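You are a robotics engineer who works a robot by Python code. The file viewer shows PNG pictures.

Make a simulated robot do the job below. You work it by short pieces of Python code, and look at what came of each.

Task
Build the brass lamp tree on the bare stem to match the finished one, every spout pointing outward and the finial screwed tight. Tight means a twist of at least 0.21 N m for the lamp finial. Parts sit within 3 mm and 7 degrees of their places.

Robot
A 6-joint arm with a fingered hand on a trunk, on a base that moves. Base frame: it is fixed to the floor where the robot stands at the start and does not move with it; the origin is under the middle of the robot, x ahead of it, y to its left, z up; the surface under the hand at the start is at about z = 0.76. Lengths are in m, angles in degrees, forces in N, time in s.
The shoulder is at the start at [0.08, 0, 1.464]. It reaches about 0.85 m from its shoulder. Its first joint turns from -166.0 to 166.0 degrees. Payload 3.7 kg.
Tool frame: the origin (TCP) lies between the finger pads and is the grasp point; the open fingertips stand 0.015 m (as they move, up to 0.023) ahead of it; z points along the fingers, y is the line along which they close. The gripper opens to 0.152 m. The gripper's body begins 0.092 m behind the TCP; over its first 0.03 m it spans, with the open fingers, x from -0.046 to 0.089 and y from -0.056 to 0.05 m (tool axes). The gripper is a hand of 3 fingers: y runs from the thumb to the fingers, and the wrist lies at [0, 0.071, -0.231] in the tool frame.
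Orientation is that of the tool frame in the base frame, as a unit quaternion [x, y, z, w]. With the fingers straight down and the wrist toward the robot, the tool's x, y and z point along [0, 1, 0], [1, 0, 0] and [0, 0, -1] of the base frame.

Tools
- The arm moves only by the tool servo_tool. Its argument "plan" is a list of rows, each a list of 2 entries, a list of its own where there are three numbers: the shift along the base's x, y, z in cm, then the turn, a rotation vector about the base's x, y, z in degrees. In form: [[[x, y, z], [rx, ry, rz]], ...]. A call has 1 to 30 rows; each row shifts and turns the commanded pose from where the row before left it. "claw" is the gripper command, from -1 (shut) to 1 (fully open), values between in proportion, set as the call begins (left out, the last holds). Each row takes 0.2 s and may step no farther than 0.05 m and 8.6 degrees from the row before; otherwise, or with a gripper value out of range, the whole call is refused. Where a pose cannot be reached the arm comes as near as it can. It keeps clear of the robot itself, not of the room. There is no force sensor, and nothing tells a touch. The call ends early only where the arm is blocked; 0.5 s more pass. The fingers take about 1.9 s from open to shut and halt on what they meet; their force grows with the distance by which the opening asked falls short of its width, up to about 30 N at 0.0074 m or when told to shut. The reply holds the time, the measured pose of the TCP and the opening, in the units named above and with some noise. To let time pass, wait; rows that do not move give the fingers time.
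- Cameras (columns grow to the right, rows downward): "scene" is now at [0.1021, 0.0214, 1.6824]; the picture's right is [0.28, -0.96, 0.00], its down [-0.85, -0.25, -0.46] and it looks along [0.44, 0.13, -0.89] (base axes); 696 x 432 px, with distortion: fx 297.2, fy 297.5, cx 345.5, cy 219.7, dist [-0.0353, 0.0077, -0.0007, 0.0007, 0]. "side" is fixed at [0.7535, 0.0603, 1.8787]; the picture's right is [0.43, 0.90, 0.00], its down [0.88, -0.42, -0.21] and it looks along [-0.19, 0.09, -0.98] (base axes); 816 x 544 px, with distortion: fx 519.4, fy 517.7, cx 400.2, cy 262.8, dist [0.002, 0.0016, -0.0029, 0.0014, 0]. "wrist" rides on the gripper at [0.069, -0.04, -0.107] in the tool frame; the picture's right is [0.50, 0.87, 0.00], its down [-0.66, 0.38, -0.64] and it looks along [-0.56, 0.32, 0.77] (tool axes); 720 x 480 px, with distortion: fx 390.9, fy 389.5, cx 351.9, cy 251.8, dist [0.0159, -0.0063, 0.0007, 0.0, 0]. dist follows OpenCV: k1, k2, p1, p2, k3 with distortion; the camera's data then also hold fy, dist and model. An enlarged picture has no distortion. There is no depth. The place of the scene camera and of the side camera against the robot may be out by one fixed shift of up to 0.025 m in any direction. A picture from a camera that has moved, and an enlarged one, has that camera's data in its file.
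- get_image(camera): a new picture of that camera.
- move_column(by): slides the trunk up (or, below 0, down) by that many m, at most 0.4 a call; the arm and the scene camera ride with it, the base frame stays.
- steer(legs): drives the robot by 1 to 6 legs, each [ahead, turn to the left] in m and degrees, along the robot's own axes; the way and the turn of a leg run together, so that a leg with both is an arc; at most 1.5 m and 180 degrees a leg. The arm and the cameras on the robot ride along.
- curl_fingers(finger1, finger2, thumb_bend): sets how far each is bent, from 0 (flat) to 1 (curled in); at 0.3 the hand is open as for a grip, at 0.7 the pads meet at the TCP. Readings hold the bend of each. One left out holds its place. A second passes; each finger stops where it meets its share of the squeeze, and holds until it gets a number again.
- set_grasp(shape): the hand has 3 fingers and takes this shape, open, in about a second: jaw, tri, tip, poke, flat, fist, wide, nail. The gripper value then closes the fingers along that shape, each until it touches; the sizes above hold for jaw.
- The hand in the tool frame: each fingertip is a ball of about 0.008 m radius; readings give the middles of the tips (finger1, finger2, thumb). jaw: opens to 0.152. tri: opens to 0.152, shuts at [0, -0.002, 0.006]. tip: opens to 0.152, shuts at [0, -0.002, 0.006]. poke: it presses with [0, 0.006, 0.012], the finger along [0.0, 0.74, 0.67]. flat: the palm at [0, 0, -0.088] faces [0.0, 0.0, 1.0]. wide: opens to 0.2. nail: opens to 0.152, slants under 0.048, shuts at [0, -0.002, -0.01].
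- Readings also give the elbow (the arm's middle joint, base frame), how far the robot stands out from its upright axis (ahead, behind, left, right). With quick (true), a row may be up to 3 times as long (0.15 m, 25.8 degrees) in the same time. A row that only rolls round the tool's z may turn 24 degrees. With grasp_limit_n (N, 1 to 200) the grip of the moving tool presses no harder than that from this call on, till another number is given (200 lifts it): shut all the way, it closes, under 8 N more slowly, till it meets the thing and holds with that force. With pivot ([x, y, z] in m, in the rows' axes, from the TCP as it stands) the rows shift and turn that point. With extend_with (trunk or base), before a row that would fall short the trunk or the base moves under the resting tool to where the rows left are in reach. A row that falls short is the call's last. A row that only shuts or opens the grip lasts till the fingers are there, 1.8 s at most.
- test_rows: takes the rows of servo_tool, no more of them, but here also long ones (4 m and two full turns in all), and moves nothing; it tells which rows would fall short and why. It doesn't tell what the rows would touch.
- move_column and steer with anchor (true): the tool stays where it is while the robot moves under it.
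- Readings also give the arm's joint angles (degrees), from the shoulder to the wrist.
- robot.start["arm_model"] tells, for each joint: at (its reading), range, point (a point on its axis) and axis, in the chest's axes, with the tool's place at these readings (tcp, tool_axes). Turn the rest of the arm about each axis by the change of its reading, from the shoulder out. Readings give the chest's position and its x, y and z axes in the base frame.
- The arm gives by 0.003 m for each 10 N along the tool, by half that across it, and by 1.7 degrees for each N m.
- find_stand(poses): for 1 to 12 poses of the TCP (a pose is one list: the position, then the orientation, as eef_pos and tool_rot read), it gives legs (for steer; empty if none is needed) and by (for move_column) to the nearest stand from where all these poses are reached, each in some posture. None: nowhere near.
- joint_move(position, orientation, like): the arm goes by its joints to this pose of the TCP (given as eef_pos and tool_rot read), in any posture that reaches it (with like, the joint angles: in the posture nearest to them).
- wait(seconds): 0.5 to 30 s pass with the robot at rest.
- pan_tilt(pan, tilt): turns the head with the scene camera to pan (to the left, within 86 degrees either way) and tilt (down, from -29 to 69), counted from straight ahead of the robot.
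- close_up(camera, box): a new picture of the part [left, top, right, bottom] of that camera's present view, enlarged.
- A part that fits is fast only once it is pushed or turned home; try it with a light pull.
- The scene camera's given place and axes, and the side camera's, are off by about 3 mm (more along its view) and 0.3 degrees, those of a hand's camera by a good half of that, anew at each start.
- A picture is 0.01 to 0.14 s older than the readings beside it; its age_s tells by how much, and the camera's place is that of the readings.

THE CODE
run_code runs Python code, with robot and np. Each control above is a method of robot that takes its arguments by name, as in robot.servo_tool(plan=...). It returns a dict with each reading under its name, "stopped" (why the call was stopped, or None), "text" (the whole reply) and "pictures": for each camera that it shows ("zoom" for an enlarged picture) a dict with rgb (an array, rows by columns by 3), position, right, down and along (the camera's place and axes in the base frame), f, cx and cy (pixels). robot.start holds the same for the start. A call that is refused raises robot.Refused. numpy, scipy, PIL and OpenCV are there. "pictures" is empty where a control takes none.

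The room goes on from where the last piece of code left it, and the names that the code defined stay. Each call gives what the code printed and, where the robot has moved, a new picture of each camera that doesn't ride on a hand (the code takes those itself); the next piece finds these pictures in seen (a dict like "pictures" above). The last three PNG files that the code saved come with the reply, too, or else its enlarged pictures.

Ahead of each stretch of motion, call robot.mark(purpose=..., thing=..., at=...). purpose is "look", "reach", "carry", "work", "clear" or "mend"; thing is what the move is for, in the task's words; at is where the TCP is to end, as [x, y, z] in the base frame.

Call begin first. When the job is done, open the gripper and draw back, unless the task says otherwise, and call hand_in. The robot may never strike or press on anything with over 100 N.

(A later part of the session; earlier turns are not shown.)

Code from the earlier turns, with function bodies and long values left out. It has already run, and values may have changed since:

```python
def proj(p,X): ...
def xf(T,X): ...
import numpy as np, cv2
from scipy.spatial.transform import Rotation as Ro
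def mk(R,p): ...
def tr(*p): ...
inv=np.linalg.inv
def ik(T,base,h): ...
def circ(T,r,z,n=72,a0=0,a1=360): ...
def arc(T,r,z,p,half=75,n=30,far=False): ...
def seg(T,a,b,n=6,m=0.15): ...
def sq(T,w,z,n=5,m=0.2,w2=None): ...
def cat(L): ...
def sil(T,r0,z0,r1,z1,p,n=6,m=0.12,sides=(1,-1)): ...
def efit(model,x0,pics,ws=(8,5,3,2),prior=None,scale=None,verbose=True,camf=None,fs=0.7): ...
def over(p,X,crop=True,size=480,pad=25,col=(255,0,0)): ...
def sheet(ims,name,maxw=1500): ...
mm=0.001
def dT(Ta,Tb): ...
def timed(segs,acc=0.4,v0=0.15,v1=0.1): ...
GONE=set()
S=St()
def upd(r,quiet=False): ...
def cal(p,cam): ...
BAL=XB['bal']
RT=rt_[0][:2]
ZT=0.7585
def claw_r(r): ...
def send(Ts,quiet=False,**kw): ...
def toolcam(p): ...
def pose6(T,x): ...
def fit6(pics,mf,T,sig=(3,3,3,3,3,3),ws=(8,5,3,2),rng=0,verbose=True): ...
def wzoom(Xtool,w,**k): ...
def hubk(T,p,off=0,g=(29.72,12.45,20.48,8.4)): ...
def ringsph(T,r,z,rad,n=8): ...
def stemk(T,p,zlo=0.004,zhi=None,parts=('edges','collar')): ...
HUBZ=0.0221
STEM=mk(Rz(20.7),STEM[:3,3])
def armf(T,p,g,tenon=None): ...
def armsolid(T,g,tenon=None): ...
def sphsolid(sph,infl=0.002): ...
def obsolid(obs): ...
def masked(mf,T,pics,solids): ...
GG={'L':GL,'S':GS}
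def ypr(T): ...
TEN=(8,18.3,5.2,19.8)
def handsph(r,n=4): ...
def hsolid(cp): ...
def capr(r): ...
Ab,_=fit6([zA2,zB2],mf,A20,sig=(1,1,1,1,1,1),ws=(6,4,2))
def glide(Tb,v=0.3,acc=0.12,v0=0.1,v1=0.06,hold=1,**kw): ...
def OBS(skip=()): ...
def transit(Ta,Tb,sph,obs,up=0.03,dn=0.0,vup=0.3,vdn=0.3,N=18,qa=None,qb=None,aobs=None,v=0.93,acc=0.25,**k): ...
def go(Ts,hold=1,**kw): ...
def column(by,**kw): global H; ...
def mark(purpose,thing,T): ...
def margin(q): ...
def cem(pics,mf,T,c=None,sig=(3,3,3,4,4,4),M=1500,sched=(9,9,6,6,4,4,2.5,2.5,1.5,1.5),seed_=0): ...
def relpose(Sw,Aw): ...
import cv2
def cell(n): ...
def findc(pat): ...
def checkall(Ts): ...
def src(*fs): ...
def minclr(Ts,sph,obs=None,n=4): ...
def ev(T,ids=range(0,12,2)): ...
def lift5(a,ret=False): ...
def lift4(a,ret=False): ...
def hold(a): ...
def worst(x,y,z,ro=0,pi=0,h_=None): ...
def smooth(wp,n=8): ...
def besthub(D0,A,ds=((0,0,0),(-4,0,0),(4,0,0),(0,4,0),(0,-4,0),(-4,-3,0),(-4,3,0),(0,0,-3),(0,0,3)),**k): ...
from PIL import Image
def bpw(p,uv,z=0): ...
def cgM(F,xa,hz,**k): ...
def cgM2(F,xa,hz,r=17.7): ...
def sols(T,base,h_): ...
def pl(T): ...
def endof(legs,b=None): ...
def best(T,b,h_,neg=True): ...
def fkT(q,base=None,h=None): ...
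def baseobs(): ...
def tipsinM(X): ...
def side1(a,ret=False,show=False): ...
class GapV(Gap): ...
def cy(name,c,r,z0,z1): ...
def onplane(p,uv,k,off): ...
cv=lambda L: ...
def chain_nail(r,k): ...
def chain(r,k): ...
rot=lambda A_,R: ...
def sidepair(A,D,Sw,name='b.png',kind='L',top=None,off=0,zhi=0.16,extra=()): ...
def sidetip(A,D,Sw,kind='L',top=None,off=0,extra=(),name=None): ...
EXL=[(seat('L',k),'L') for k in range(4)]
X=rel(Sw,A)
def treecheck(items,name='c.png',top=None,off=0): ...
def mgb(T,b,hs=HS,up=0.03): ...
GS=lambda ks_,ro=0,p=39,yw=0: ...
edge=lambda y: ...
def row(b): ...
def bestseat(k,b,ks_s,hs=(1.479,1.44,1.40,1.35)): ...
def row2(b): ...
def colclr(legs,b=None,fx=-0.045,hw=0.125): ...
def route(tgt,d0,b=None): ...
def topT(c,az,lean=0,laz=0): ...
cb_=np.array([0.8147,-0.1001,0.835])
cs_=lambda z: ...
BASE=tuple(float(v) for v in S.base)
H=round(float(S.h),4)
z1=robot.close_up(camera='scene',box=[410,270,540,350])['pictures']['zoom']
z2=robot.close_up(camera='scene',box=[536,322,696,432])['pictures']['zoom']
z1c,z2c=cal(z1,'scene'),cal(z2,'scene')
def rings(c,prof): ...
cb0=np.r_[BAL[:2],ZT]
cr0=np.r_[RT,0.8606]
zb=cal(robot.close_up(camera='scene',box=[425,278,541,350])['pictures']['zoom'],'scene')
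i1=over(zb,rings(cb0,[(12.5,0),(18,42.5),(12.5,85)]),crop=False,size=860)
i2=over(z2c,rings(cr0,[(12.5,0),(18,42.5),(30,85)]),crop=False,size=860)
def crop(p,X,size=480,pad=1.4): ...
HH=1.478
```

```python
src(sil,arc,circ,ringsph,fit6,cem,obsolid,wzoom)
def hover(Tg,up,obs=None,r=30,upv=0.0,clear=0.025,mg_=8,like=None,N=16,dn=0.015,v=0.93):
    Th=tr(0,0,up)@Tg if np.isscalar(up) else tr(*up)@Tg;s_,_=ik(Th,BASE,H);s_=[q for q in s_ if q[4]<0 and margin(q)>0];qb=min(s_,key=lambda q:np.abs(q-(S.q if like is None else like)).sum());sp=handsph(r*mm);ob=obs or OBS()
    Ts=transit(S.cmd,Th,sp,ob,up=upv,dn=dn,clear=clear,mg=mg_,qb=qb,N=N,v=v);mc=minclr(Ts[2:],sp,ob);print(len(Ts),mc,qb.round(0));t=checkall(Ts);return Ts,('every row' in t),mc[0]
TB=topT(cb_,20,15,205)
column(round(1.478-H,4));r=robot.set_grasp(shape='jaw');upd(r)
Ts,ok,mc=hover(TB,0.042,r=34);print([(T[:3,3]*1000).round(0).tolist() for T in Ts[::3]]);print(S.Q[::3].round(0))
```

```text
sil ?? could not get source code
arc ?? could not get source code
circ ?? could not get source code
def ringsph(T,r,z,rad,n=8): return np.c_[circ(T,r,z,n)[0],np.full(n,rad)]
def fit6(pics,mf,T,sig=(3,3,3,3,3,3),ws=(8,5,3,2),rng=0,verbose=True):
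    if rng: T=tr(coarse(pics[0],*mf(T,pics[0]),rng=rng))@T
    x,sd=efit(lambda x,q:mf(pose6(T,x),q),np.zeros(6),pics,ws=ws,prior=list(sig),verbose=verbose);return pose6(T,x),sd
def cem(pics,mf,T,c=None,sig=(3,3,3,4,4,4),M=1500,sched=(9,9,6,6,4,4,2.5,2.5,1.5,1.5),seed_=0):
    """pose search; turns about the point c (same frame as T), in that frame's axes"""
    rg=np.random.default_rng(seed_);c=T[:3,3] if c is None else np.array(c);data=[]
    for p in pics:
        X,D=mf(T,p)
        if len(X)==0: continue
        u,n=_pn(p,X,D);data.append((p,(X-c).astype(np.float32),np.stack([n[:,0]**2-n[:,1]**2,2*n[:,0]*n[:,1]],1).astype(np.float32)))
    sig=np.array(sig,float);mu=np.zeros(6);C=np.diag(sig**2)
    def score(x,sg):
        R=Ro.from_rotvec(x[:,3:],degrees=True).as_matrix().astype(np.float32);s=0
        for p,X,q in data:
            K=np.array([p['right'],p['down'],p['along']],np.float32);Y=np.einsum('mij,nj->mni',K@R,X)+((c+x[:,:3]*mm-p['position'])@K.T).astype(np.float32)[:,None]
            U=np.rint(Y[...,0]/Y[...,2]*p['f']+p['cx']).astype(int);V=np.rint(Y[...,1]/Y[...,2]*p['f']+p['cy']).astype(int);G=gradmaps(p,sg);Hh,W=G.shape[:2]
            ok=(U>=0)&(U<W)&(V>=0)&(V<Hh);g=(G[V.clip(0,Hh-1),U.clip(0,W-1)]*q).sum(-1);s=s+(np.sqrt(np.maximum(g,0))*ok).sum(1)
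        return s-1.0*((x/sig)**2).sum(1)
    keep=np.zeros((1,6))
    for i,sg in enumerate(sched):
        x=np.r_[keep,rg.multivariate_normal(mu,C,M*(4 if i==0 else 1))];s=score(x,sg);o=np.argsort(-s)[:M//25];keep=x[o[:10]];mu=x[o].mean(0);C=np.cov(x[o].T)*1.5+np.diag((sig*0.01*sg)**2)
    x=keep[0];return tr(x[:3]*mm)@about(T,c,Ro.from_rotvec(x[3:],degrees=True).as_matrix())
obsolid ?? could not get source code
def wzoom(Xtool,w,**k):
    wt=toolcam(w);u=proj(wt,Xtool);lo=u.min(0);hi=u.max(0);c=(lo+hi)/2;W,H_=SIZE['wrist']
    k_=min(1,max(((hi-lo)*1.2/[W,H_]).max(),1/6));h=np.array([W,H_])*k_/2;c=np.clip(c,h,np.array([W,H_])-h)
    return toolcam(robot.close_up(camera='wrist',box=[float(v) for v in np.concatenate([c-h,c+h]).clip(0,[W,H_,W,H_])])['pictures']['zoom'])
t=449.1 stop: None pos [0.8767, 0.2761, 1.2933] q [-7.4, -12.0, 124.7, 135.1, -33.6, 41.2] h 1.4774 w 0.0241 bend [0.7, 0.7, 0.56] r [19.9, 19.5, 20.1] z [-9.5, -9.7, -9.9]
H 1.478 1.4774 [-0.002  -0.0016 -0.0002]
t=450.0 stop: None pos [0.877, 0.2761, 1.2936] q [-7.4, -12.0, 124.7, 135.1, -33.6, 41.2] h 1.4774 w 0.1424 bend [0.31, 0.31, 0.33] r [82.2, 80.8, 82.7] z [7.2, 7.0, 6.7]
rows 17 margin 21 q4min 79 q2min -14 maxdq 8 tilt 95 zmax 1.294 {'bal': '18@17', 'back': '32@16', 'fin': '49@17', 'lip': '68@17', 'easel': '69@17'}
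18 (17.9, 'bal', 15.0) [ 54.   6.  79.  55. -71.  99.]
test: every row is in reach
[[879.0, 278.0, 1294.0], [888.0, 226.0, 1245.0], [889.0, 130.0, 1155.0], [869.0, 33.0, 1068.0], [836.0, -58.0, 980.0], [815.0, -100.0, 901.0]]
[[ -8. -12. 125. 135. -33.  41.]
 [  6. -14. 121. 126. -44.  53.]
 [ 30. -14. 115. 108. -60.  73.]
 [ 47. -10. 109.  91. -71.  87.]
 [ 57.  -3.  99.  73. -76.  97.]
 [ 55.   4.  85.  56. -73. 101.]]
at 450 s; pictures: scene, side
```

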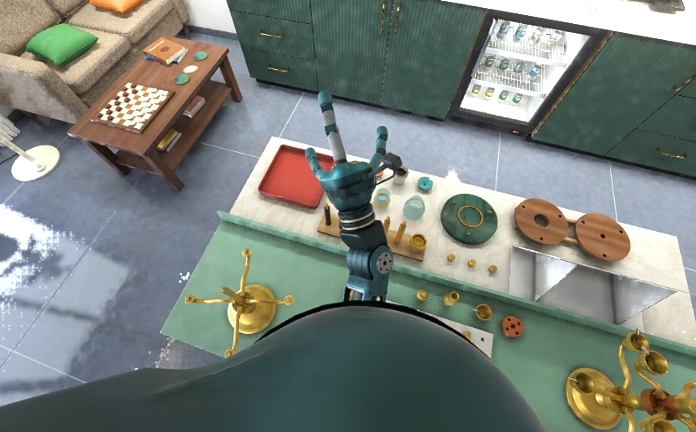

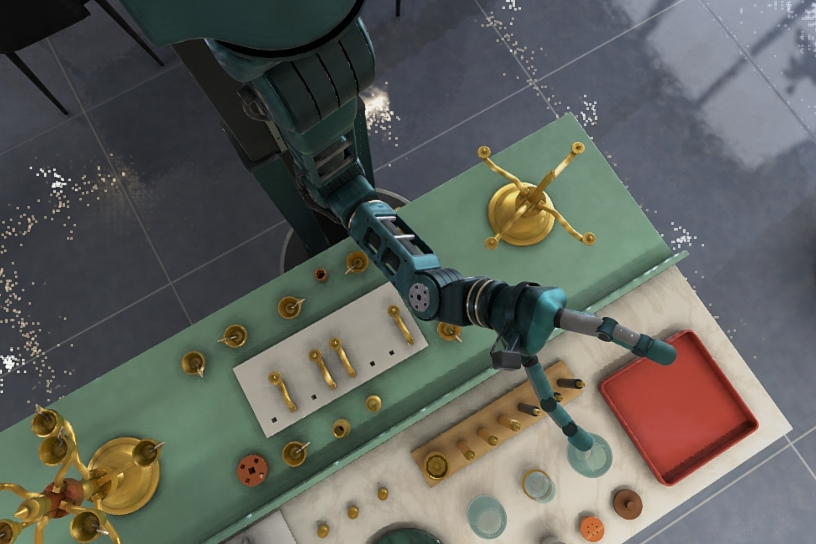

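```python
mark('reach','brass baluster',TB);go(Ts,hold=1,claw=claw_r(0.029),grasp_limit_n=16)
def balf(T,p):
    return cat([circ(T,12.5*mm,0,40),circ(T,9.3*mm,0,24),sil(T,12.5*mm,-0.003,12.5*mm,-0.022,p,10),sil(T,12.5*mm,-0.064,12.5*mm,-0.083,p,8),arc(T,12.5*mm,-0.085,p,150,16)])
def cylsol(T,r,z0,z1,n=8): return sphsolid(np.c_[xf(T,np.c_[np.zeros(n),np.zeros(n),np.linspace(z0,z1,n)]),np.full(n,r)],0.0)
def balsol(T): return sphsolid(np.c_[xf(T,[[0,0,-0.0425],[0,0,-0.037],[0,0,-0.048]]),[0.018,0.016,0.016]],0.0)
def hsol(): return hsolid(capr(np.clip(S.rt*1000,6.5,84)))
def fitpart(Ap,m0,box,sol,sig=(3,3,3,1,1,1),rng=15,name='a.png',size=440,ws=(8,5,3,2)):
    """pose in the tool frame of a part, from a new wrist picture"""
    w=robot.get_image(camera='wrist')['pictures']['wrist'];S.w=w;zz=[wzoom(xf(Ap,np.array(box)*mm),w)]
    for it in range(2): mf=masked(m0,Ap,zz,[hsol()]+sol(Ap));Ap,sd=fit6(zz,mf,Ap,sig=sig,rng=rng if it==0 else 0,ws=ws if it==0 else (3,2),verbose=it==1)
    if name: sheet([over(p,mf(Ap,p)[0],crop=False,size=size) for p in zz+[toolcam(w)]],name,maxw=1400)
    S.sd=sd;return Ap
BOXB=[[x,y,z] for x in(-18,18) for y in(-18,18) for z in(3,-88)]
Bw=tr(*BAL);Ab=fitpart(inv(S.cmd)@Bw,balf,BOXB,lambda T:[balsol(T)]);X=S.cmd@Ab;print(((X[:3,3]-BAL)*1000).round(2),X[:3,2].round(3),S.sd.round(2))
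```

```text
t=454.0 stop: None pos [0.8115, -0.1021, 0.8773] q [54.9, 5.6, 79.0, 55.0, -71.2, 98.3] h 1.4774 w 0.0435 bend [0.59, 0.59, 0.58] r [28.4, 29.5, 28.5] z [6.5, 6.5, 6.0]
   meas-cmd mm [-3.2 -2.   0.3] deg [ 0.3  -0.17 -0.01]
  fit ['74/87 med 0.09']
Traceback (most recent call last):
  File "code561", line 14, in <module>
    Bw=tr(*BAL);Ab=fitpart(inv(S.cmd)@Bw,balf,BOXB,lambda T:[balsol(T)]);X=S.cmd@Ab;print(((X[:3,3]-BAL)*1000).round(2),X[:3,2].round(3),S.sd.round(2))
                   ~~~~~~~^^^^^^^^^^^^^^^^^^^^^^^^^^^^^^^^^^^^^^^^^^^^^^
  File "code561", line 11, in fitpart
    if name: sheet([over(p,mf(Ap,p)[0],crop=False,size=size) for p in zz+[toolcam(w)]],name,maxw=1400)
                           ~~^^^^^^
KeyError: '_m859626624'
at 454 s; pictures: scene, side, 1453_zoom.png
```

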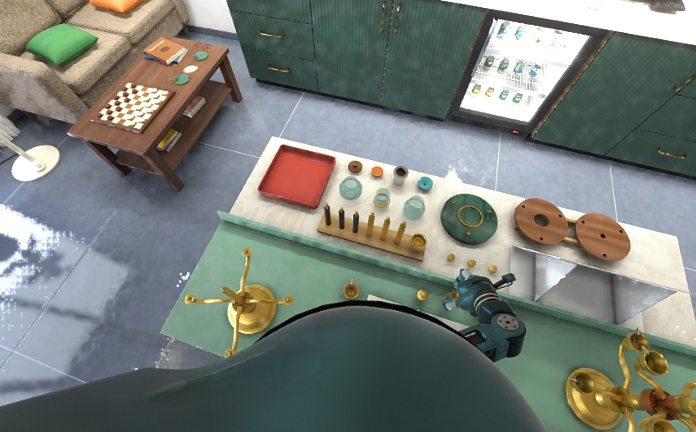

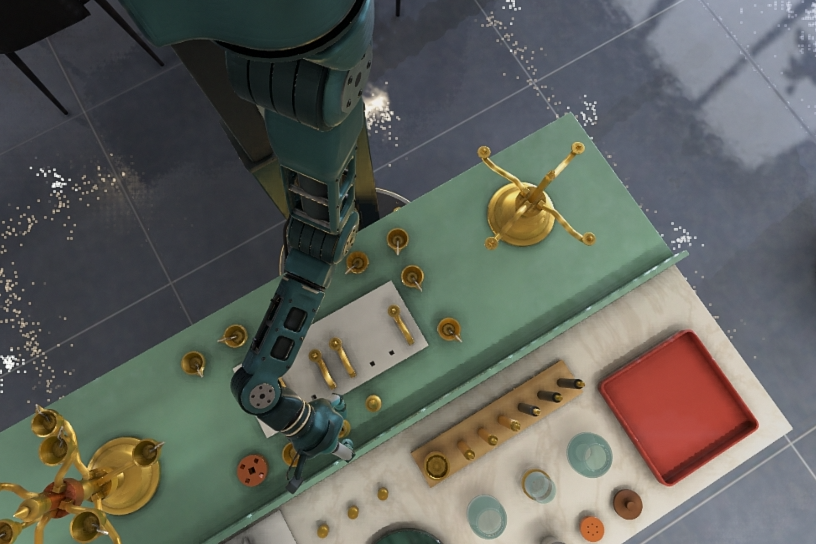

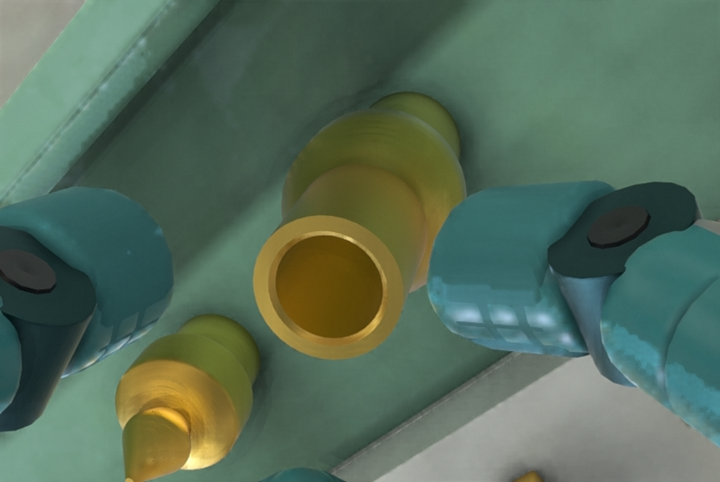

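```python
def fitpart(Ap,m0,box,sol,sig=(3,3,3,1,1,1),rng=15,name='a.png',size=440,ws=(8,5,3,2),w=None):
    """pose in the tool frame of a part, from a new wrist picture"""
    w=w or robot.get_image(camera='wrist')['pictures']['wrist'];S.w=w;zz=[wzoom(xf(Ap,np.array(box)*mm),w)];S.zz=zz
    for it in range(2): mf=masked(m0,Ap,zz,[hsol()]+sol(Ap));Ap,sd=fit6(zz,mf,Ap,sig=sig,rng=rng if it==0 else 0,ws=ws if it==0 else (3,2),verbose=it==1)
    wt=toolcam(w);S.ims=[over(zz[0],mf(Ap,zz[0])[0],crop=False,size=size),over(wt,m0(Ap,wt)[0],crop=False,size=size)]
    if name: sheet(S.ims,name,maxw=1400)
    S.sd=sd;return Ap
Ab=fitpart(inv(S.cmd)@Bw,balf,BOXB,lambda T:[balsol(T)],sig=(3,3,3,0.4,0.4,0.4));X=S.cmd@Ab;print(((X[:3,3]-BAL)*1000).round(2),X[:3,2].round(3),S.sd.round(2))
```

```text
fit ['74/87 med 0.09']
[4.15 0.28 1.72] [ 0.002 -0.003  1.   ] [0.06 0.12 0.27 0.1  0.09 0.4 ]
at 454 s; pictures: a.png
```

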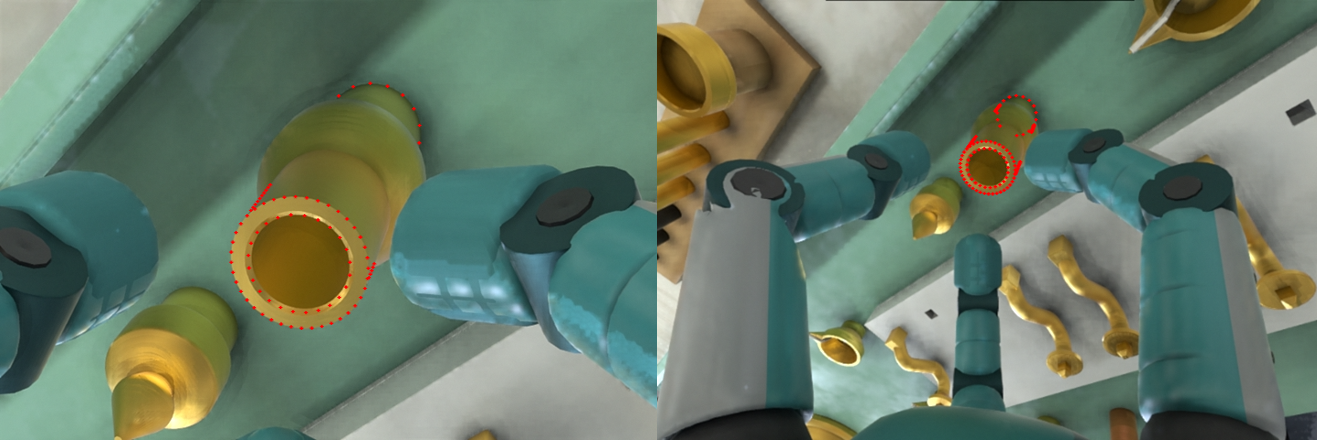

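```python
top=X[:3,3].copy();R_=TB[:3,:3];TB2=mk(R_,top+[0,0,-0.0125]-R_@[0,0,0.006])
Tv=tr(0,0,0.022)@TB2
send(timed([(smooth([S.cmd,Tv,TB2],6),0.3)],acc=0.08,v0=0.08,v1=0.05)+[TB2])
Ab=fitpart(inv(S.cmd)@tr(*top),balf,BOXB,lambda T:[balsol(T)],sig=(2,2,2,0.4,0.4,0.4),rng=8);c_=xf(Ab,[0,0,-0.0125])[0]*1000;print('axis point in tool',c_.round(2))
if np.hypot(c_[0],c_[1])<2.0:
    send([S.cmd]*5,claw=-1);Ab=fitpart(Ab,balf,BOXB,lambda T:[balsol(T)],sig=(2,2,2,1.5,1.5,0.4),rng=8);print('axis point in tool',(xf(Ab,[0,0,-0.0125])[0]*1000).round(2),(S.cmd@Ab)[:3,2].round(3))
```

```text
t=455.4 stop: None pos [0.8177, -0.1017, 0.8377] q [54.2, 8.3, 66.4, 58.3, -65.2, 89.9] h 1.4774 w 0.0435 bend [0.59, 0.59, 0.58] r [28.4, 29.5, 28.5] z [6.5, 6.5, 6.0]
   meas-cmd mm [ 0.3 -1.2 -0.8] deg [ 0.3  -0.17 -0.01]
  fit ['82/94 med 0.16']
axis point in tool [1.06 1.52 4.73]
t=457.3 stop: None pos [0.8174, -0.1016, 0.8374] q [54.2, 8.3, 66.4, 58.2, -65.1, 90.0] h 1.4774 w 0.0225 bend [0.66, 0.64, 0.64] r [18.1, 20.1, 16.4] z [5.1, 6.0, 4.4]
   meas-cmd mm [-0.  -1.1 -1.1] deg [ 0.2  -0.1  -0.02]
  fit ['68/82 med 0.16']
axis point in tool [0.88 1.52 4.32] [-0.012 -0.004  1.   ]
at 457 s; pictures: scene, side, a.png
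```

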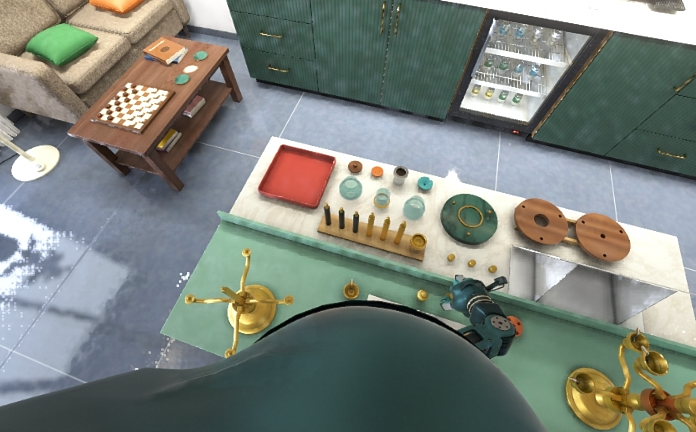

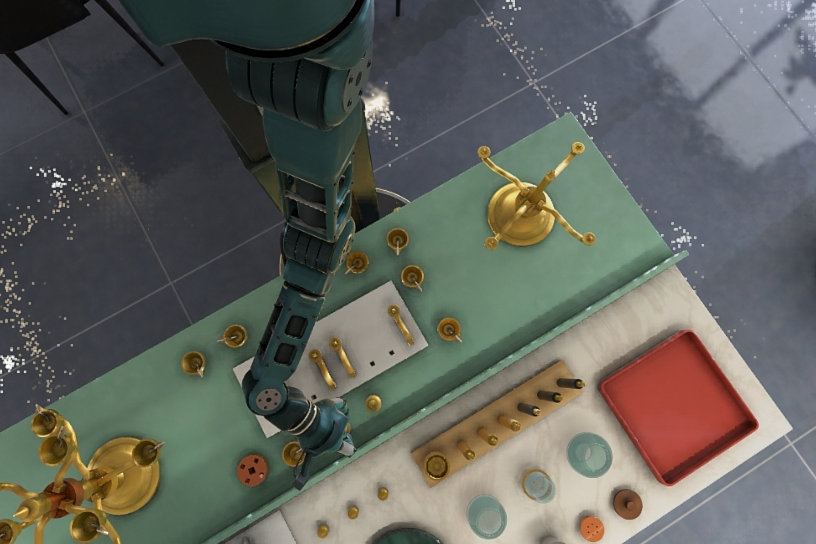

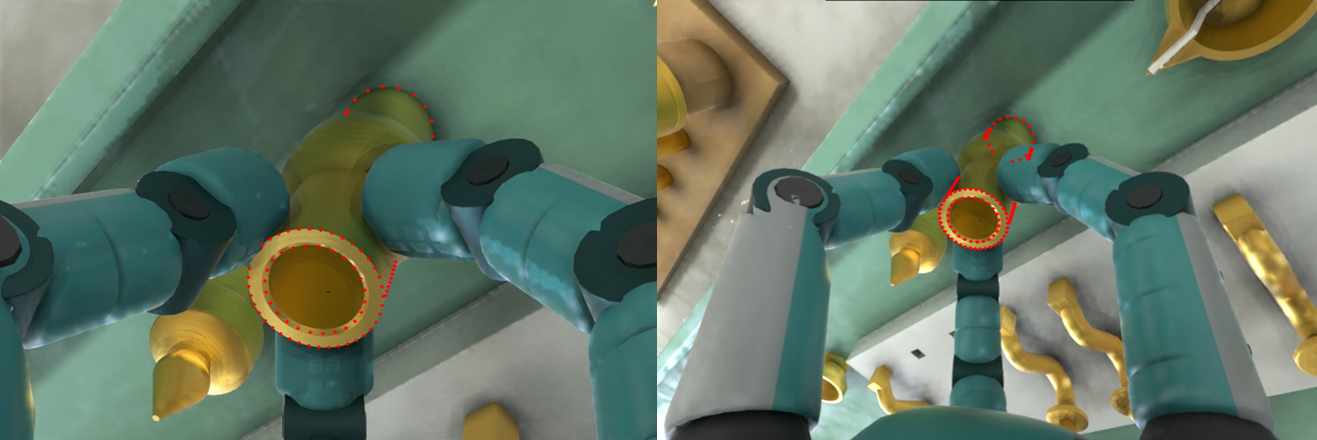

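```python
Ab0=Ab.copy();GONE.add('bal');print([o[0] for o in OBS() if o[0] in('bal','hc','fin','slv')])
def upright(Ap,Tref,c):
    """hand pose that puts the part upright with its origin at c, hand turned like Tref"""
    z_=(Tref@Ap)[:3,2];v=np.cross(z_,[0,0,1.]);R=Ro.from_rotvec(v/max(np.linalg.norm(v),1e-9)*np.arcsin(min(1,np.linalg.norm(v)))).as_matrix()@Tref[:3,:3];return mk(R,np.array(c)-R@Ap[:3,3])
def balsph(Ap): return np.c_[xf(Ap,[[0,0,-0.01],[0,0,-0.0425],[0,0,-0.075]]),[0.014,0.019,0.016]]
Tp=upright(Ab,topT([0,0,0],112,15,112+185),np.r_[STEM[:2,3]+[0.002,0.001],1.0155+0.085+0.014])
mark('carry','brass baluster',tr(0,0,-0.169)@Tp)
glide(tr(0,0,0.035)@S.cmd,v=0.3,acc=0.08,v0=0.06,v1=0.1,hold=0)
Ab=fitpart(Ab,balf,BOXB,lambda T:[balsol(T)],sig=(2,2,2,2,2,0.4),rng=8);print('change',relpose(Ab0,Ab).round(2))
Tp=upright(Ab,Tp,np.r_[STEM[:2,3]+[0.002,0.001],1.0155+0.085+0.014]);sph=np.r_[handsph(0.019),balsph(Ab)];m_,qb=best(Tp,BASE,H);print(m_,qb.round(0),[best(tr(0,0,-z)@Tp,BASE,H)[0].round(0) for z in(0.05,0.1,0.17)])
Ts=transit(S.cmd,Tp,sph,OBS(),up=0.01,dn=0.006,clear=0.03,mg=8,qb=qb,N=18,v=0.75,acc=0.12);print(len(Ts),minclr(Ts,sph));t=checkall(Ts)
for T,q in list(zip(Ts,S.Q))[::3]: print((T[:3,3]*1000).round(0),round(np.degrees(np.arccos((T@Ab)[2,2])),1),q.round(0))
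```

```text
['hc', 'fin', 'slv']
t=458.8 stop: None pos [0.8173, -0.1014, 0.8726] q [54.2, 6.1, 77.3, 55.2, -69.9, 97.9] h 1.4774 w 0.022 bend [0.66, 0.64, 0.65] r [16.5, 20.1, 15.7] z [5.4, 6.0, 4.2]
   meas-cmd mm [-0.1 -0.9 -0.9] deg [ 0.31 -0.17 -0.08]
  fit ['73/85 med 0.27']
change [-0.87  0.14 -0.08  0.05 -3.21 -0.  ]
16.287409685524537 [-56.   9. 129.  39. -99. 151.] [np.float64(24.0), np.float64(32.0), np.float64(45.0)]
rows 24 margin 8 q4min 77 q2min -3 maxdq 7 tilt 17 zmax 1.143 {'stud': '10@24', 'stem': '24@24', 'lip': '28@0', 'table': '32@0', 'back': '37@2'}
25 (10.0, 'stud', 24.0)
test: every row is in reach
[ 817. -100.  874.] 3.9 [ 54.   6.  77.  55. -70.  98.]
[817. -88. 920.] 3.2 [ 52.   4.  91.  50. -78. 106.]
[807.  -8. 978.] 2.2 [ 41.  -0. 110.  47. -90. 117.]
[ 786.   92. 1022.] 2.7 [  26.   -3.  123.   47. -100.  126.]
[ 752.  192. 1060.] 2.2 [   8.   -3.  133.   49. -105.  135.]
[ 705.  286. 1096.] 0.7 [ -13.    0.  138.   51. -107.  142.]
[ 644.  374. 1130.] 4.3 [ -33.    5.  139.   51. -106.  147.]
[ 582.  442. 1140.] 5.0 [ -51.   10.  135.   45. -102.  151.]
[ 570.  453. 1107.] nan [-56.   9. 129.  39. -99. 151.]
at 459 s; pictures: scene, side, a.png
```

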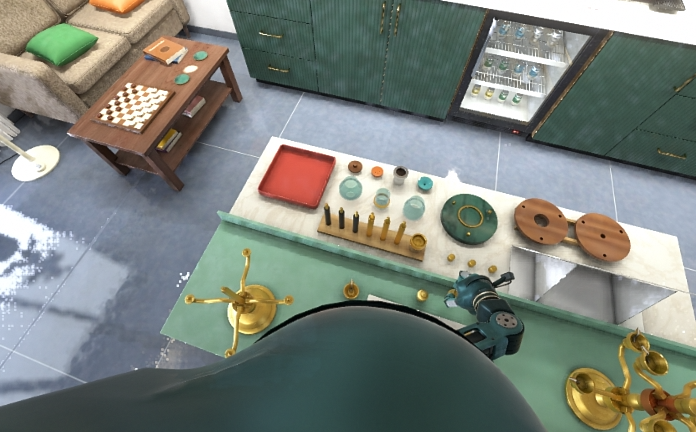

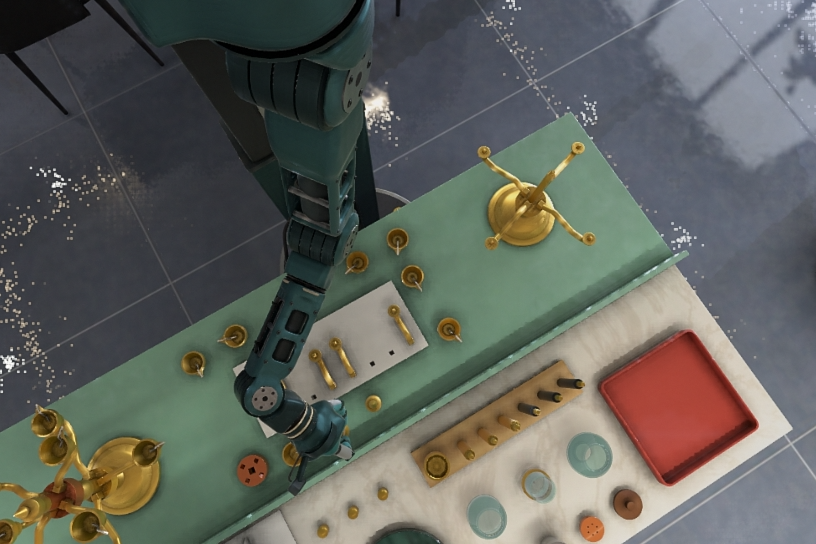

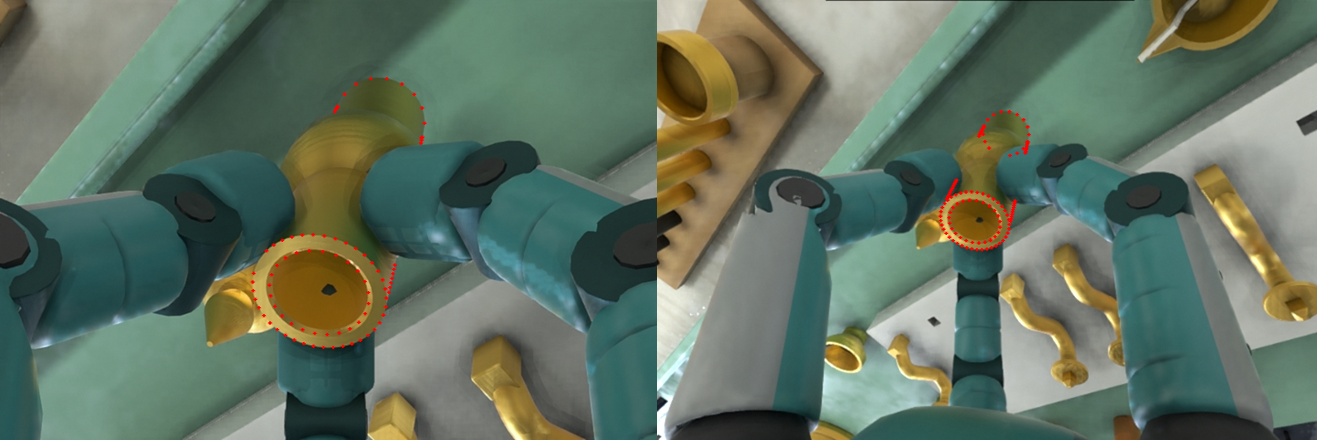

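```python
import time
print(np.round(S.cmd[:3,3],4), dT(S.cmd,Ts[0]))
for T in Ts[::3]: print(np.round(T[:3,3],3), np.round((T@Ab)[:3,3],3), np.round((T@Ab)[:3,2],2))
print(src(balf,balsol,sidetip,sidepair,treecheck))
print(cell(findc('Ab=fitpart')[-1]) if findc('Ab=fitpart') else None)
```

```text
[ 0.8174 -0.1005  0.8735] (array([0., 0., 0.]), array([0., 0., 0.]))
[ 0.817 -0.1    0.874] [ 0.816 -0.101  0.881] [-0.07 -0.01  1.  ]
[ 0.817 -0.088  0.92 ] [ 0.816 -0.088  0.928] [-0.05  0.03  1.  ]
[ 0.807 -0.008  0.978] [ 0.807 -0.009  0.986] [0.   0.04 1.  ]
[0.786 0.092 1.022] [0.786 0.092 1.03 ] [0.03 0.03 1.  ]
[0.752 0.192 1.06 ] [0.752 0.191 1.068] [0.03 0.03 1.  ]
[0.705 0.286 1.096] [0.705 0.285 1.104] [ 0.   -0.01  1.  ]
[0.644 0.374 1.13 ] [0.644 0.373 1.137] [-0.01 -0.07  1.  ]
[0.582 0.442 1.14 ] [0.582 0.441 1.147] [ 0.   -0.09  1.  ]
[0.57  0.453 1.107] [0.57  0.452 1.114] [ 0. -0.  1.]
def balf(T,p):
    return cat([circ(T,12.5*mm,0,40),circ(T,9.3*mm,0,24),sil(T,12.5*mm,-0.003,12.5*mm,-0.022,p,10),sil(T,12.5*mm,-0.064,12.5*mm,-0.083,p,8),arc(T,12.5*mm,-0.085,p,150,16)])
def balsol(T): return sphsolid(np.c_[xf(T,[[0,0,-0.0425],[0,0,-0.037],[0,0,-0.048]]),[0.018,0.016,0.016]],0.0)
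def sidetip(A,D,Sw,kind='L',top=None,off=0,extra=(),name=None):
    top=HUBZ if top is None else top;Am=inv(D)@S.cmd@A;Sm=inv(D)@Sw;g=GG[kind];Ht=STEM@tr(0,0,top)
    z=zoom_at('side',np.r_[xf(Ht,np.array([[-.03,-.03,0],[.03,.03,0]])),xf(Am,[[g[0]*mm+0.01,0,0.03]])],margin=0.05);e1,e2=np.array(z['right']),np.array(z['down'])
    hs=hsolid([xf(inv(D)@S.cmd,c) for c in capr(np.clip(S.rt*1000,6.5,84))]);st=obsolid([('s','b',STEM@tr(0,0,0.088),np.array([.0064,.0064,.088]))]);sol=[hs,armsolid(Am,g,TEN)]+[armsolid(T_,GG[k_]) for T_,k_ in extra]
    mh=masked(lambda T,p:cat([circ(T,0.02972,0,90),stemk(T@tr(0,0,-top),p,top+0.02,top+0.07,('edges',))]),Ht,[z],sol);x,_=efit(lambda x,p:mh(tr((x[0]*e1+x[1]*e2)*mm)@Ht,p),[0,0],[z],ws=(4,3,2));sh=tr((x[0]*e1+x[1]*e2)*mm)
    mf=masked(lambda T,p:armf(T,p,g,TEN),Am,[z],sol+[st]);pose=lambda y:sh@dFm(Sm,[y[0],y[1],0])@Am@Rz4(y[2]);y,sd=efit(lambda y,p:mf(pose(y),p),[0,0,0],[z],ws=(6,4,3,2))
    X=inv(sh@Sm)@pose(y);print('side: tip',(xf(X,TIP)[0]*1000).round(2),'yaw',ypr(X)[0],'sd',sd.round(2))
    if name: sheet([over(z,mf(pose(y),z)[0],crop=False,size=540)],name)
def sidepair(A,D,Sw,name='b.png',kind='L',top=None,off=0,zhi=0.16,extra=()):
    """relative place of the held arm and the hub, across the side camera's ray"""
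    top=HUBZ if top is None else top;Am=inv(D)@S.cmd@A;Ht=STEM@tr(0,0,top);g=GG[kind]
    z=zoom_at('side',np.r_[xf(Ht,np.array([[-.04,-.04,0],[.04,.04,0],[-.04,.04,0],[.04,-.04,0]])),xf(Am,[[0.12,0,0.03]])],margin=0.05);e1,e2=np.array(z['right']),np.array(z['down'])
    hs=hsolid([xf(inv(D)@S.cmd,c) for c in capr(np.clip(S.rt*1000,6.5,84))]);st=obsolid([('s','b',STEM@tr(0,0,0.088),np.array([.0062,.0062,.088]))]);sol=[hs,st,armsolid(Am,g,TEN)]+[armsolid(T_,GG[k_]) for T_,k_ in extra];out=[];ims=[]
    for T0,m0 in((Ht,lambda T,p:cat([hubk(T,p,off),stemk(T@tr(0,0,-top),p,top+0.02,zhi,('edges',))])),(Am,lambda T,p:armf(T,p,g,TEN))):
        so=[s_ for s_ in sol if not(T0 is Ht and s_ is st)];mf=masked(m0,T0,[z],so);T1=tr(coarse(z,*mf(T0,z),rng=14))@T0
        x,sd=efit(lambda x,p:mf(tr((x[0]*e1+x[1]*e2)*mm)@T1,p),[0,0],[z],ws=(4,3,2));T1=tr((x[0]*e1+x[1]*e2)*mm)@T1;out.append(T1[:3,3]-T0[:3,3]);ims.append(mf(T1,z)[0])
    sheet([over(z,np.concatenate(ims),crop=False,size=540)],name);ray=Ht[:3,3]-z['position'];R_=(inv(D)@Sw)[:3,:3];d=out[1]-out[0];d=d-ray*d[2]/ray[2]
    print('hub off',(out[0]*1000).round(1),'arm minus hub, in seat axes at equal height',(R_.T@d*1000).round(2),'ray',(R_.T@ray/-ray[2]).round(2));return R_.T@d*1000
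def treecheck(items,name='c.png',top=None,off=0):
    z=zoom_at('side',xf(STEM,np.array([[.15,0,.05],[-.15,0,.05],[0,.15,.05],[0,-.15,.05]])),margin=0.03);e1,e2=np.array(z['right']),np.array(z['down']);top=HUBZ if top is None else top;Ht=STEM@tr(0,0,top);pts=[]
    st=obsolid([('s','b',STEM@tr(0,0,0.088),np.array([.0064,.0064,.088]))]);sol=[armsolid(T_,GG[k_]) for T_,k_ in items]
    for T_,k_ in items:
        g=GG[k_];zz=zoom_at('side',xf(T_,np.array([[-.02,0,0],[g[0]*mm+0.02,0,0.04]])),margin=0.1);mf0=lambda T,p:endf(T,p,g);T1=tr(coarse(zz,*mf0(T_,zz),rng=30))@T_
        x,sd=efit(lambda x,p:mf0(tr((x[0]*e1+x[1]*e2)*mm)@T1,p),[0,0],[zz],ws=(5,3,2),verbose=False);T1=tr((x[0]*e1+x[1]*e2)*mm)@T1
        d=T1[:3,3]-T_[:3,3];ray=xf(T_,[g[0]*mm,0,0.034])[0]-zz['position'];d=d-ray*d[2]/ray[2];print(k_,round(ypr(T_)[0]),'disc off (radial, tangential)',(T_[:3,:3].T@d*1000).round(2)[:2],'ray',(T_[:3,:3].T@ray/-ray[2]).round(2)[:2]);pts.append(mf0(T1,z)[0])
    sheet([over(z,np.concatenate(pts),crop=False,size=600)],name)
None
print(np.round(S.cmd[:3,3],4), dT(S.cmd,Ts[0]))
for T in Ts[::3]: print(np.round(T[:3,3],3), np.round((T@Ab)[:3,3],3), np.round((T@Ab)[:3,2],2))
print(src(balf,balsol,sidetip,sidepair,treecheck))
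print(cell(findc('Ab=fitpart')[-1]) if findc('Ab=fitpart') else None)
at 459 s; pictures: none, as the robot has not moved
```

```python
mark('carry','baluster',Ts[-1])
r=go(Ts)
Ab0=Ab.copy()
Ab=fitpart(Ab,balf,BOXB,lambda T:[balsol(T)])
print(dT(Ab0,Ab)); print((S.cmd@Ab).round(4))
D=besthub(np.eye(4),None,extra=EXL)
```

```text
t=464.3 stop: None pos [0.5666, 0.4509, 1.1061] q [-56.1, 8.6, 129.9, 38.9, -98.8, 150.9] h 1.4778 w 0.0219 bend [0.66, 0.65, 0.65] r [16.5, 20.1, 15.7] z [5.4, 6.0, 4.2]
   meas-cmd mm [-2.9 -2.1 -0.5] deg [0.14 0.05 0.07]
  fit ['72/84 med 0.36']
(array([ 0.0005, -0.0003, -0.0002]), array([ 0.506 , -0.6804,  0.1131]))
[[-0.0348 -0.9993  0.0145  0.5706]
 [ 0.9994 -0.0349 -0.0037  0.4529]
 [ 0.0042  0.0143  0.9999  1.1147]
 [ 0.      0.      0.      1.    ]]
[0.95, 0.93, 0.92, 0.83, 0.66, 0.58, 0.51, 0.5, 0.5]
  fit ['133/146 med 0.52', '69/72 med 0.46']
hub shift [ 2.27  1.76 -4.41] [-1.41  1.51 -0.52] sd [0.08 0.04 0.46 0.08 0.26 0.3 ]
at 464 s; pictures: scene, side, a.png, b.png
```

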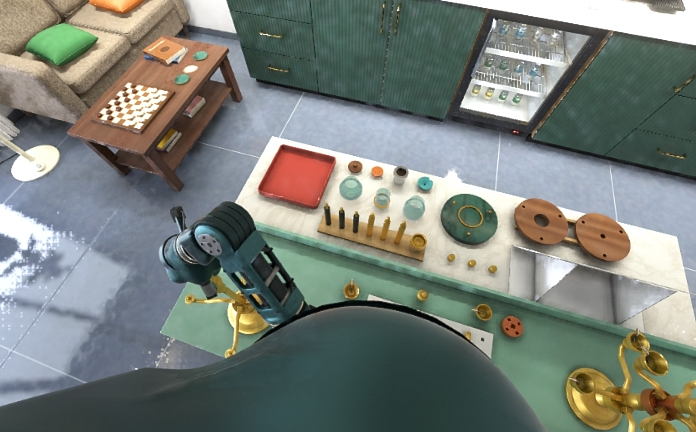

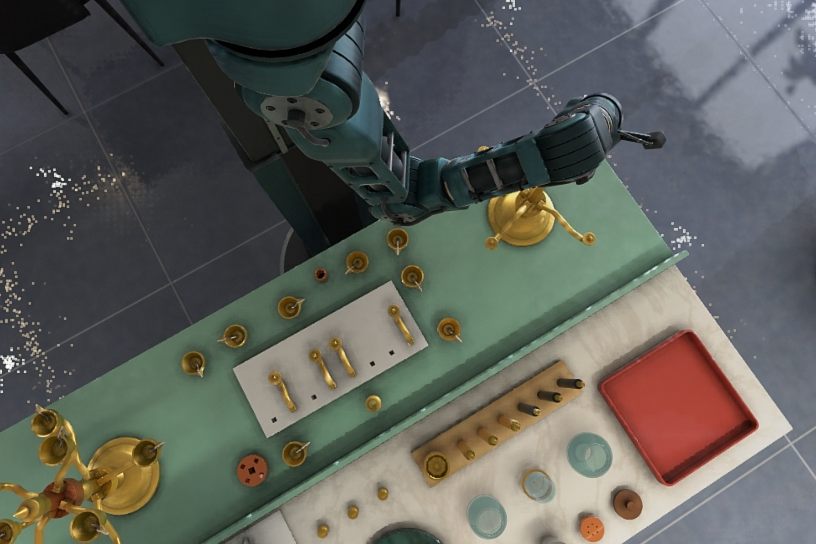

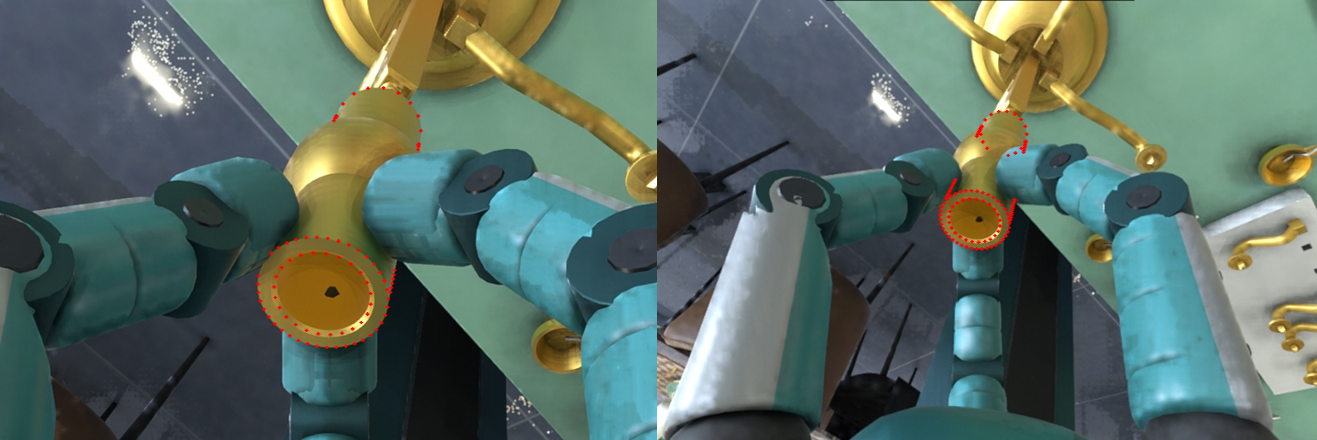

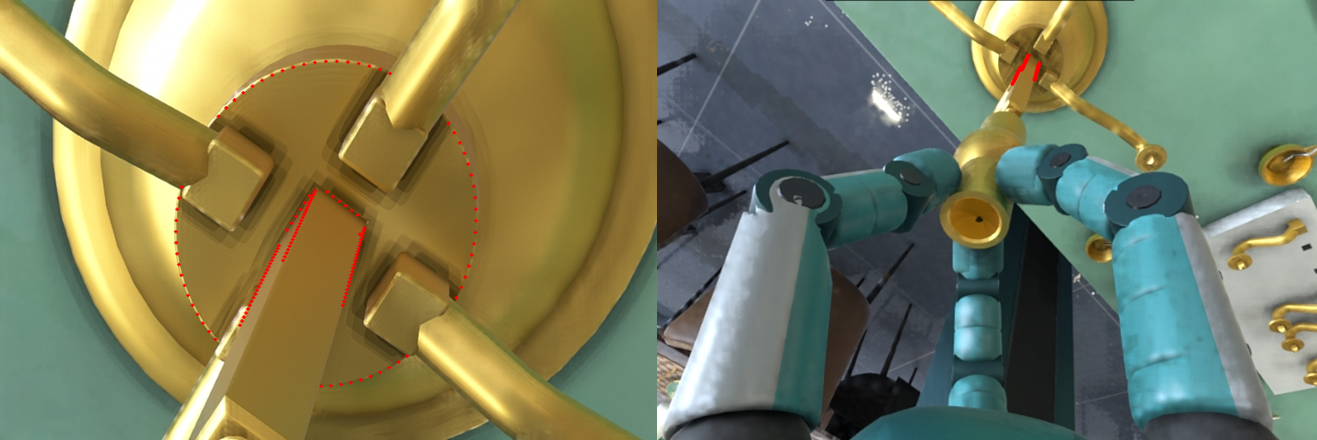

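```python
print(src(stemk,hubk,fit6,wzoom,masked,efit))
w=robot.get_image(camera='wrist')['pictures']['wrist']
Ti=inv(S.cmd)
z=wzoom(xf(Ti@D@STEM,np.array([[-.015,-.015,.15],[.015,.015,.15],[-.015,.015,.19],[.015,-.015,.19],[0,0,.10]])),w)
from PIL import Image
Image.fromarray(z['rgb']).save('a.png');print(z['rgb'].shape)
```

```text
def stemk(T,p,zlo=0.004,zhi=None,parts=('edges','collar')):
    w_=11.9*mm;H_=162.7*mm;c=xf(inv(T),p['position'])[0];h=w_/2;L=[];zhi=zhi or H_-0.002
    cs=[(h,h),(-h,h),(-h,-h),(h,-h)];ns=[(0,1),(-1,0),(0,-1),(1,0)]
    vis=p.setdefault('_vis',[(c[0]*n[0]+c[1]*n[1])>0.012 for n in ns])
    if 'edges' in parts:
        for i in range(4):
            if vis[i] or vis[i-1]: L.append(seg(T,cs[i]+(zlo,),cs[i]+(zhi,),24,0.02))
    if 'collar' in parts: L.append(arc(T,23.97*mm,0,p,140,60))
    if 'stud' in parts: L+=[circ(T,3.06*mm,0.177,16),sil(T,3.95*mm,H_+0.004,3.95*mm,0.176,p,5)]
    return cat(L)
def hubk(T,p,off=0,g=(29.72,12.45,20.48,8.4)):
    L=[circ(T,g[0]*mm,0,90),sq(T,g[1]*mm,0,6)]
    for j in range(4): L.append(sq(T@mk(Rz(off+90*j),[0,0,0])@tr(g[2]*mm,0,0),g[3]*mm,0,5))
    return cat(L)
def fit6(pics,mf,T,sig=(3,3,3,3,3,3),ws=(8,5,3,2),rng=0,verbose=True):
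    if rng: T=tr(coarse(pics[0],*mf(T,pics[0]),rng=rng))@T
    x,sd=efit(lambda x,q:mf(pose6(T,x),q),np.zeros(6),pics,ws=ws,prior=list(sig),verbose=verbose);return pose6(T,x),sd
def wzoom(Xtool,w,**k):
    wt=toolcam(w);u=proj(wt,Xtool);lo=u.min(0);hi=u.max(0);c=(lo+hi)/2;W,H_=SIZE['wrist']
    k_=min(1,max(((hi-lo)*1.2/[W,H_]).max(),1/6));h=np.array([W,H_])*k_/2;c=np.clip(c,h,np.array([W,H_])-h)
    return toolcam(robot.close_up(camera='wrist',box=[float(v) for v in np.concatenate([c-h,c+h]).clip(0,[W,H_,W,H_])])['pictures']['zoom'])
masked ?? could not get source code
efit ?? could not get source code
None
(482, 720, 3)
at 464 s; pictures: a.png
```

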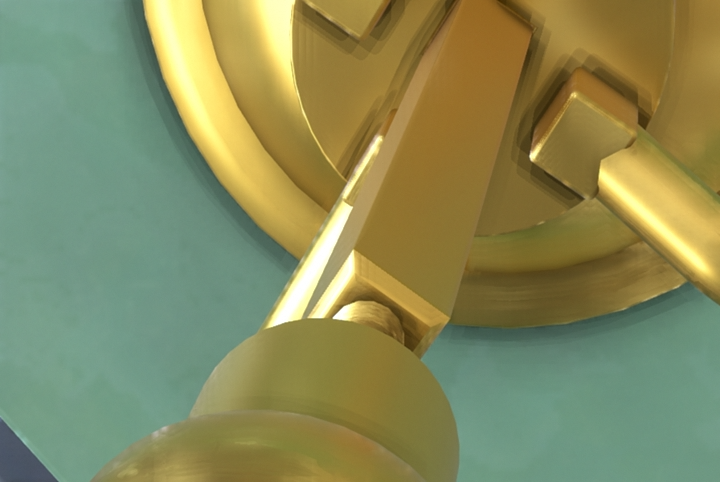

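```python
def stemtop(T,p,zlo=0.03):
    h=11.9/2*mm;H_=162.7*mm;c=xf(inv(T),p['position'])[0];cs=[(h,h),(-h,h),(-h,-h),(h,-h)];ns=[(0,1),(-1,0),(0,-1),(1,0)]
    vis=[(c[0]*n[0]+c[1]*n[1])>0.012 for n in ns];L=[]
    for i in range(4):
        if vis[i] or vis[i-1]: L.append(seg(T,cs[i]+(zlo,),cs[i]+(H_-0.003,),30,0.02))
        if vis[i]: L.append(seg(T,cs[i]+(H_-0.0003,),cs[(i+1)%4]+(H_-0.0003,),10,0.1))
    return cat(L)
Ts0=Ti@D@STEM
print('cam in stem frame',xf(inv(Ts0),z['position'])[0].round(4))
zh=wzoom(xf(Ts0@tr(0,0,HUBZ),np.array([[-.03,-.03,0],[.03,.03,0],[-.03,.03,0],[.03,-.03,0]])*0.8),w)
balS=lambda T:[balsol(T),obsolid([('s','c',T@tr(0,0,-0.0425),np.array([.0127,.0425]))])]
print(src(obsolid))
```

```text
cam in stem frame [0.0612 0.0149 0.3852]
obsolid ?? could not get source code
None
at 464 s; pictures: 1495_zoom.png
```

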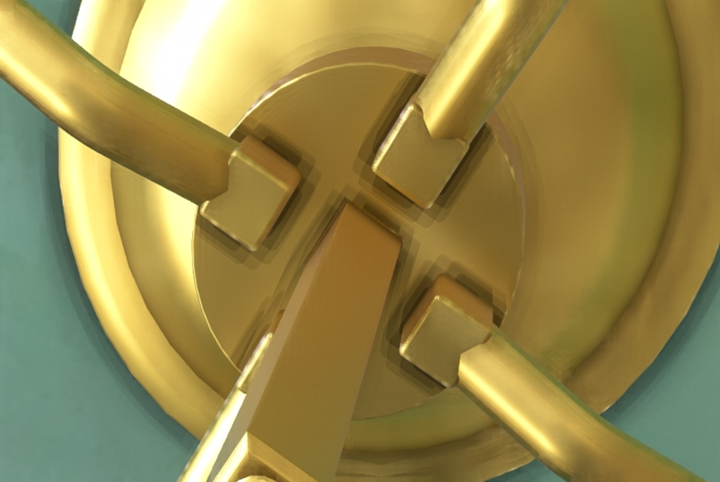

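```python
def spheres_cyl(T,r,z0,z1,n=8): return np.c_[xf(T,[[0,0,z_] for z_ in np.linspace(z0,z1,n)]),np.full(n,r)]
balS=lambda T:[balsol(T),sphsolid(spheres_cyl(T,0.0128,-0.006,-0.079,14),0.0)]
armS=[armsolid(Ti@D@T_,GG[k_]) for T_,k_ in EXL]
stS=obsolid([('s','b',Ts0@tr(0,0,0.088),np.array([.0055,.0055,.07]))])
def m0(T,p):
    return stemtop(T,p) if p is z else cat([circ(T,0.02972,HUBZ,90),sq(T,12.45*mm,HUBZ,6)])
out=[]
for sg in (0.15,0.4,1.0):
    T1=Ti@tr(2.3*mm,1.8*mm,-2*mm)@STEM
    for it in range(2):
        mf=masked(m0,T1,[z,zh],[hsol()]+balS(Ab)+armS+[stS])
        T1,sd=fit6([z,zh],mf,T1 if it else T1,sig=(3,3,3,sg,sg,sg),rng=0,ws=(14,8,5,3,2) if it==0 else (3,2),verbose=it==1)
    W=S.cmd@T1;X=inv(T1)@Ab
    print(sg,'stem rot',dT(STEM,W)[1].round(2),'top shift',((xf(W,[0,0,.1627])-xf(STEM,[0,0,.1627]))[0]*1000).round(2),'bal bottom in stem',(xf(X,[0,0,-.085])[0]*1000).round(2),'top',(X[:3,3]*1000).round(2),sd.round(2));out.append(T1)
T1=out[1]
sheet([over(z,np.r_[mf(T1,z)[0],balf(Ab,z)[0]],crop=False,size=700),over(zh,mf(T1,zh)[0],crop=False,size=700)],'a.png',maxw=2200)
```

```text
fit ['79/96 med 0.52', '60/76 med 0.53']
0.15 stem rot [-0.31 -0.11 -0.3 ] top shift [ 2.51  2.65 -1.48] bal bottom in stem [ -1.63  -0.51 192.65] top [ -0.59  -1.72 277.64] [0.07 0.04 0.4  0.02 0.03 0.13]
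  fit ['75/94 med 0.48', '64/77 med 0.59']
0.4 stem rot [-0.24 -0.22 -1.1 ] top shift [ 2.14  2.41 -2.89] bal bottom in stem [ -1.12  -0.42 194.07] top [  0.12  -1.57 279.05] [0.08 0.04 0.4  0.02 0.03 0.24]
  fit ['70/90 med 0.10', '65/76 med 0.32']
1.0 stem rot [-0.07 -0.21 -2.88] top shift [ 1.72  1.92 -4.96] bal bottom in stem [ -0.53  -0.03 196.14] top [  0.81  -0.9  281.12] [0.07 0.04 0.35 0.02 0.03 0.26]
at 464 s; pictures: none, as the robot has not moved
```

```python
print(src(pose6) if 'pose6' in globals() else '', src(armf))
print(TEN,GG)
def fitW(pics,m0,T0,sol,sig,ws=(8,5,3,2)):
    T1=T0
    for it in range(2):
        mf=masked(m0,T1,pics,sol);Tb=T1 if it==0 else Tb
        x,sd=efit(lambda x,q:mf(T0@tr(*(x[:3]*mm))@mk(Ro.from_rotvec(np.radians(x[3:])).as_matrix(),[0,0,0]),q),np.zeros(6) if it==0 else x,pics,ws=ws if it==0 else (3,2),prior=list(sig),verbose=it==1)
        T1=T0@tr(*(x[:3]*mm))@mk(Ro.from_rotvec(np.radians(x[3:])).as_matrix(),[0,0,0])
    return T1,sd,mf
T2,sd,mf=fitW([z,zh],m0,out[2],[hsol()]+balS(Ab)+armS+[stS],(5,5,5,.5,.5,5))
W=S.cmd@T2;X=inv(T2)@Ab
print('stem rot',dT(STEM,W)[1].round(2),'top shift',((xf(W,[0,0,.1627])-xf(STEM,[0,0,.1627]))[0]*1000).round(2),'bal bottom in stem',(xf(X,[0,0,-.085])[0]*1000).round(2),'top',(X[:3,3]*1000).round(2),sd.round(2))
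pts=np.concatenate([armf(T2@inv(STEM)@T_,zh,GG[k_],TEN)[0] for T_,k_ in EXL])
sheet([over(z,np.r_[mf(T2,z)[0],balf(Ab,z)[0]],crop=False,size=700),over(zh,np.r_[mf(T2,zh)[0],pts],crop=False,size=700)],'a.png',maxw=2200)
wt=toolcam(w);pts=np.concatenate([armf(T2@inv(STEM)@T_,wt,GG[k_],TEN)[0] for T_,k_ in EXL])
sheet([over(wt,pts,crop=False,size=900)],'b.png',maxw=2200)
print([ypr(T_) for T_,k in EXL])
```

```text
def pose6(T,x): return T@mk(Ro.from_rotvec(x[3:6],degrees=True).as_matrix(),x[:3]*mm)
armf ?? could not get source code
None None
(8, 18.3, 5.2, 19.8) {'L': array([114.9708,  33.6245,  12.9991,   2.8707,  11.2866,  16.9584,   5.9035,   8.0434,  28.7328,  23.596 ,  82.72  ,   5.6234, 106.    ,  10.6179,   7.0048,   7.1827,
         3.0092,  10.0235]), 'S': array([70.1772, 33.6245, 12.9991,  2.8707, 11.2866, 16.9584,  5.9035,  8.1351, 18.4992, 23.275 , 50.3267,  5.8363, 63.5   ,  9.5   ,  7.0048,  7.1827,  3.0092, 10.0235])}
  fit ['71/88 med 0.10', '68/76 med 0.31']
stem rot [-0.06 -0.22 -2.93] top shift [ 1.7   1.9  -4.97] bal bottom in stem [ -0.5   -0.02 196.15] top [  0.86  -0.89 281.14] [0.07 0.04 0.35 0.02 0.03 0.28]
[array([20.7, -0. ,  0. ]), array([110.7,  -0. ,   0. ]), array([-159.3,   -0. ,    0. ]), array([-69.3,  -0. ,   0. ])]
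at 464 s; pictures: b.png
```

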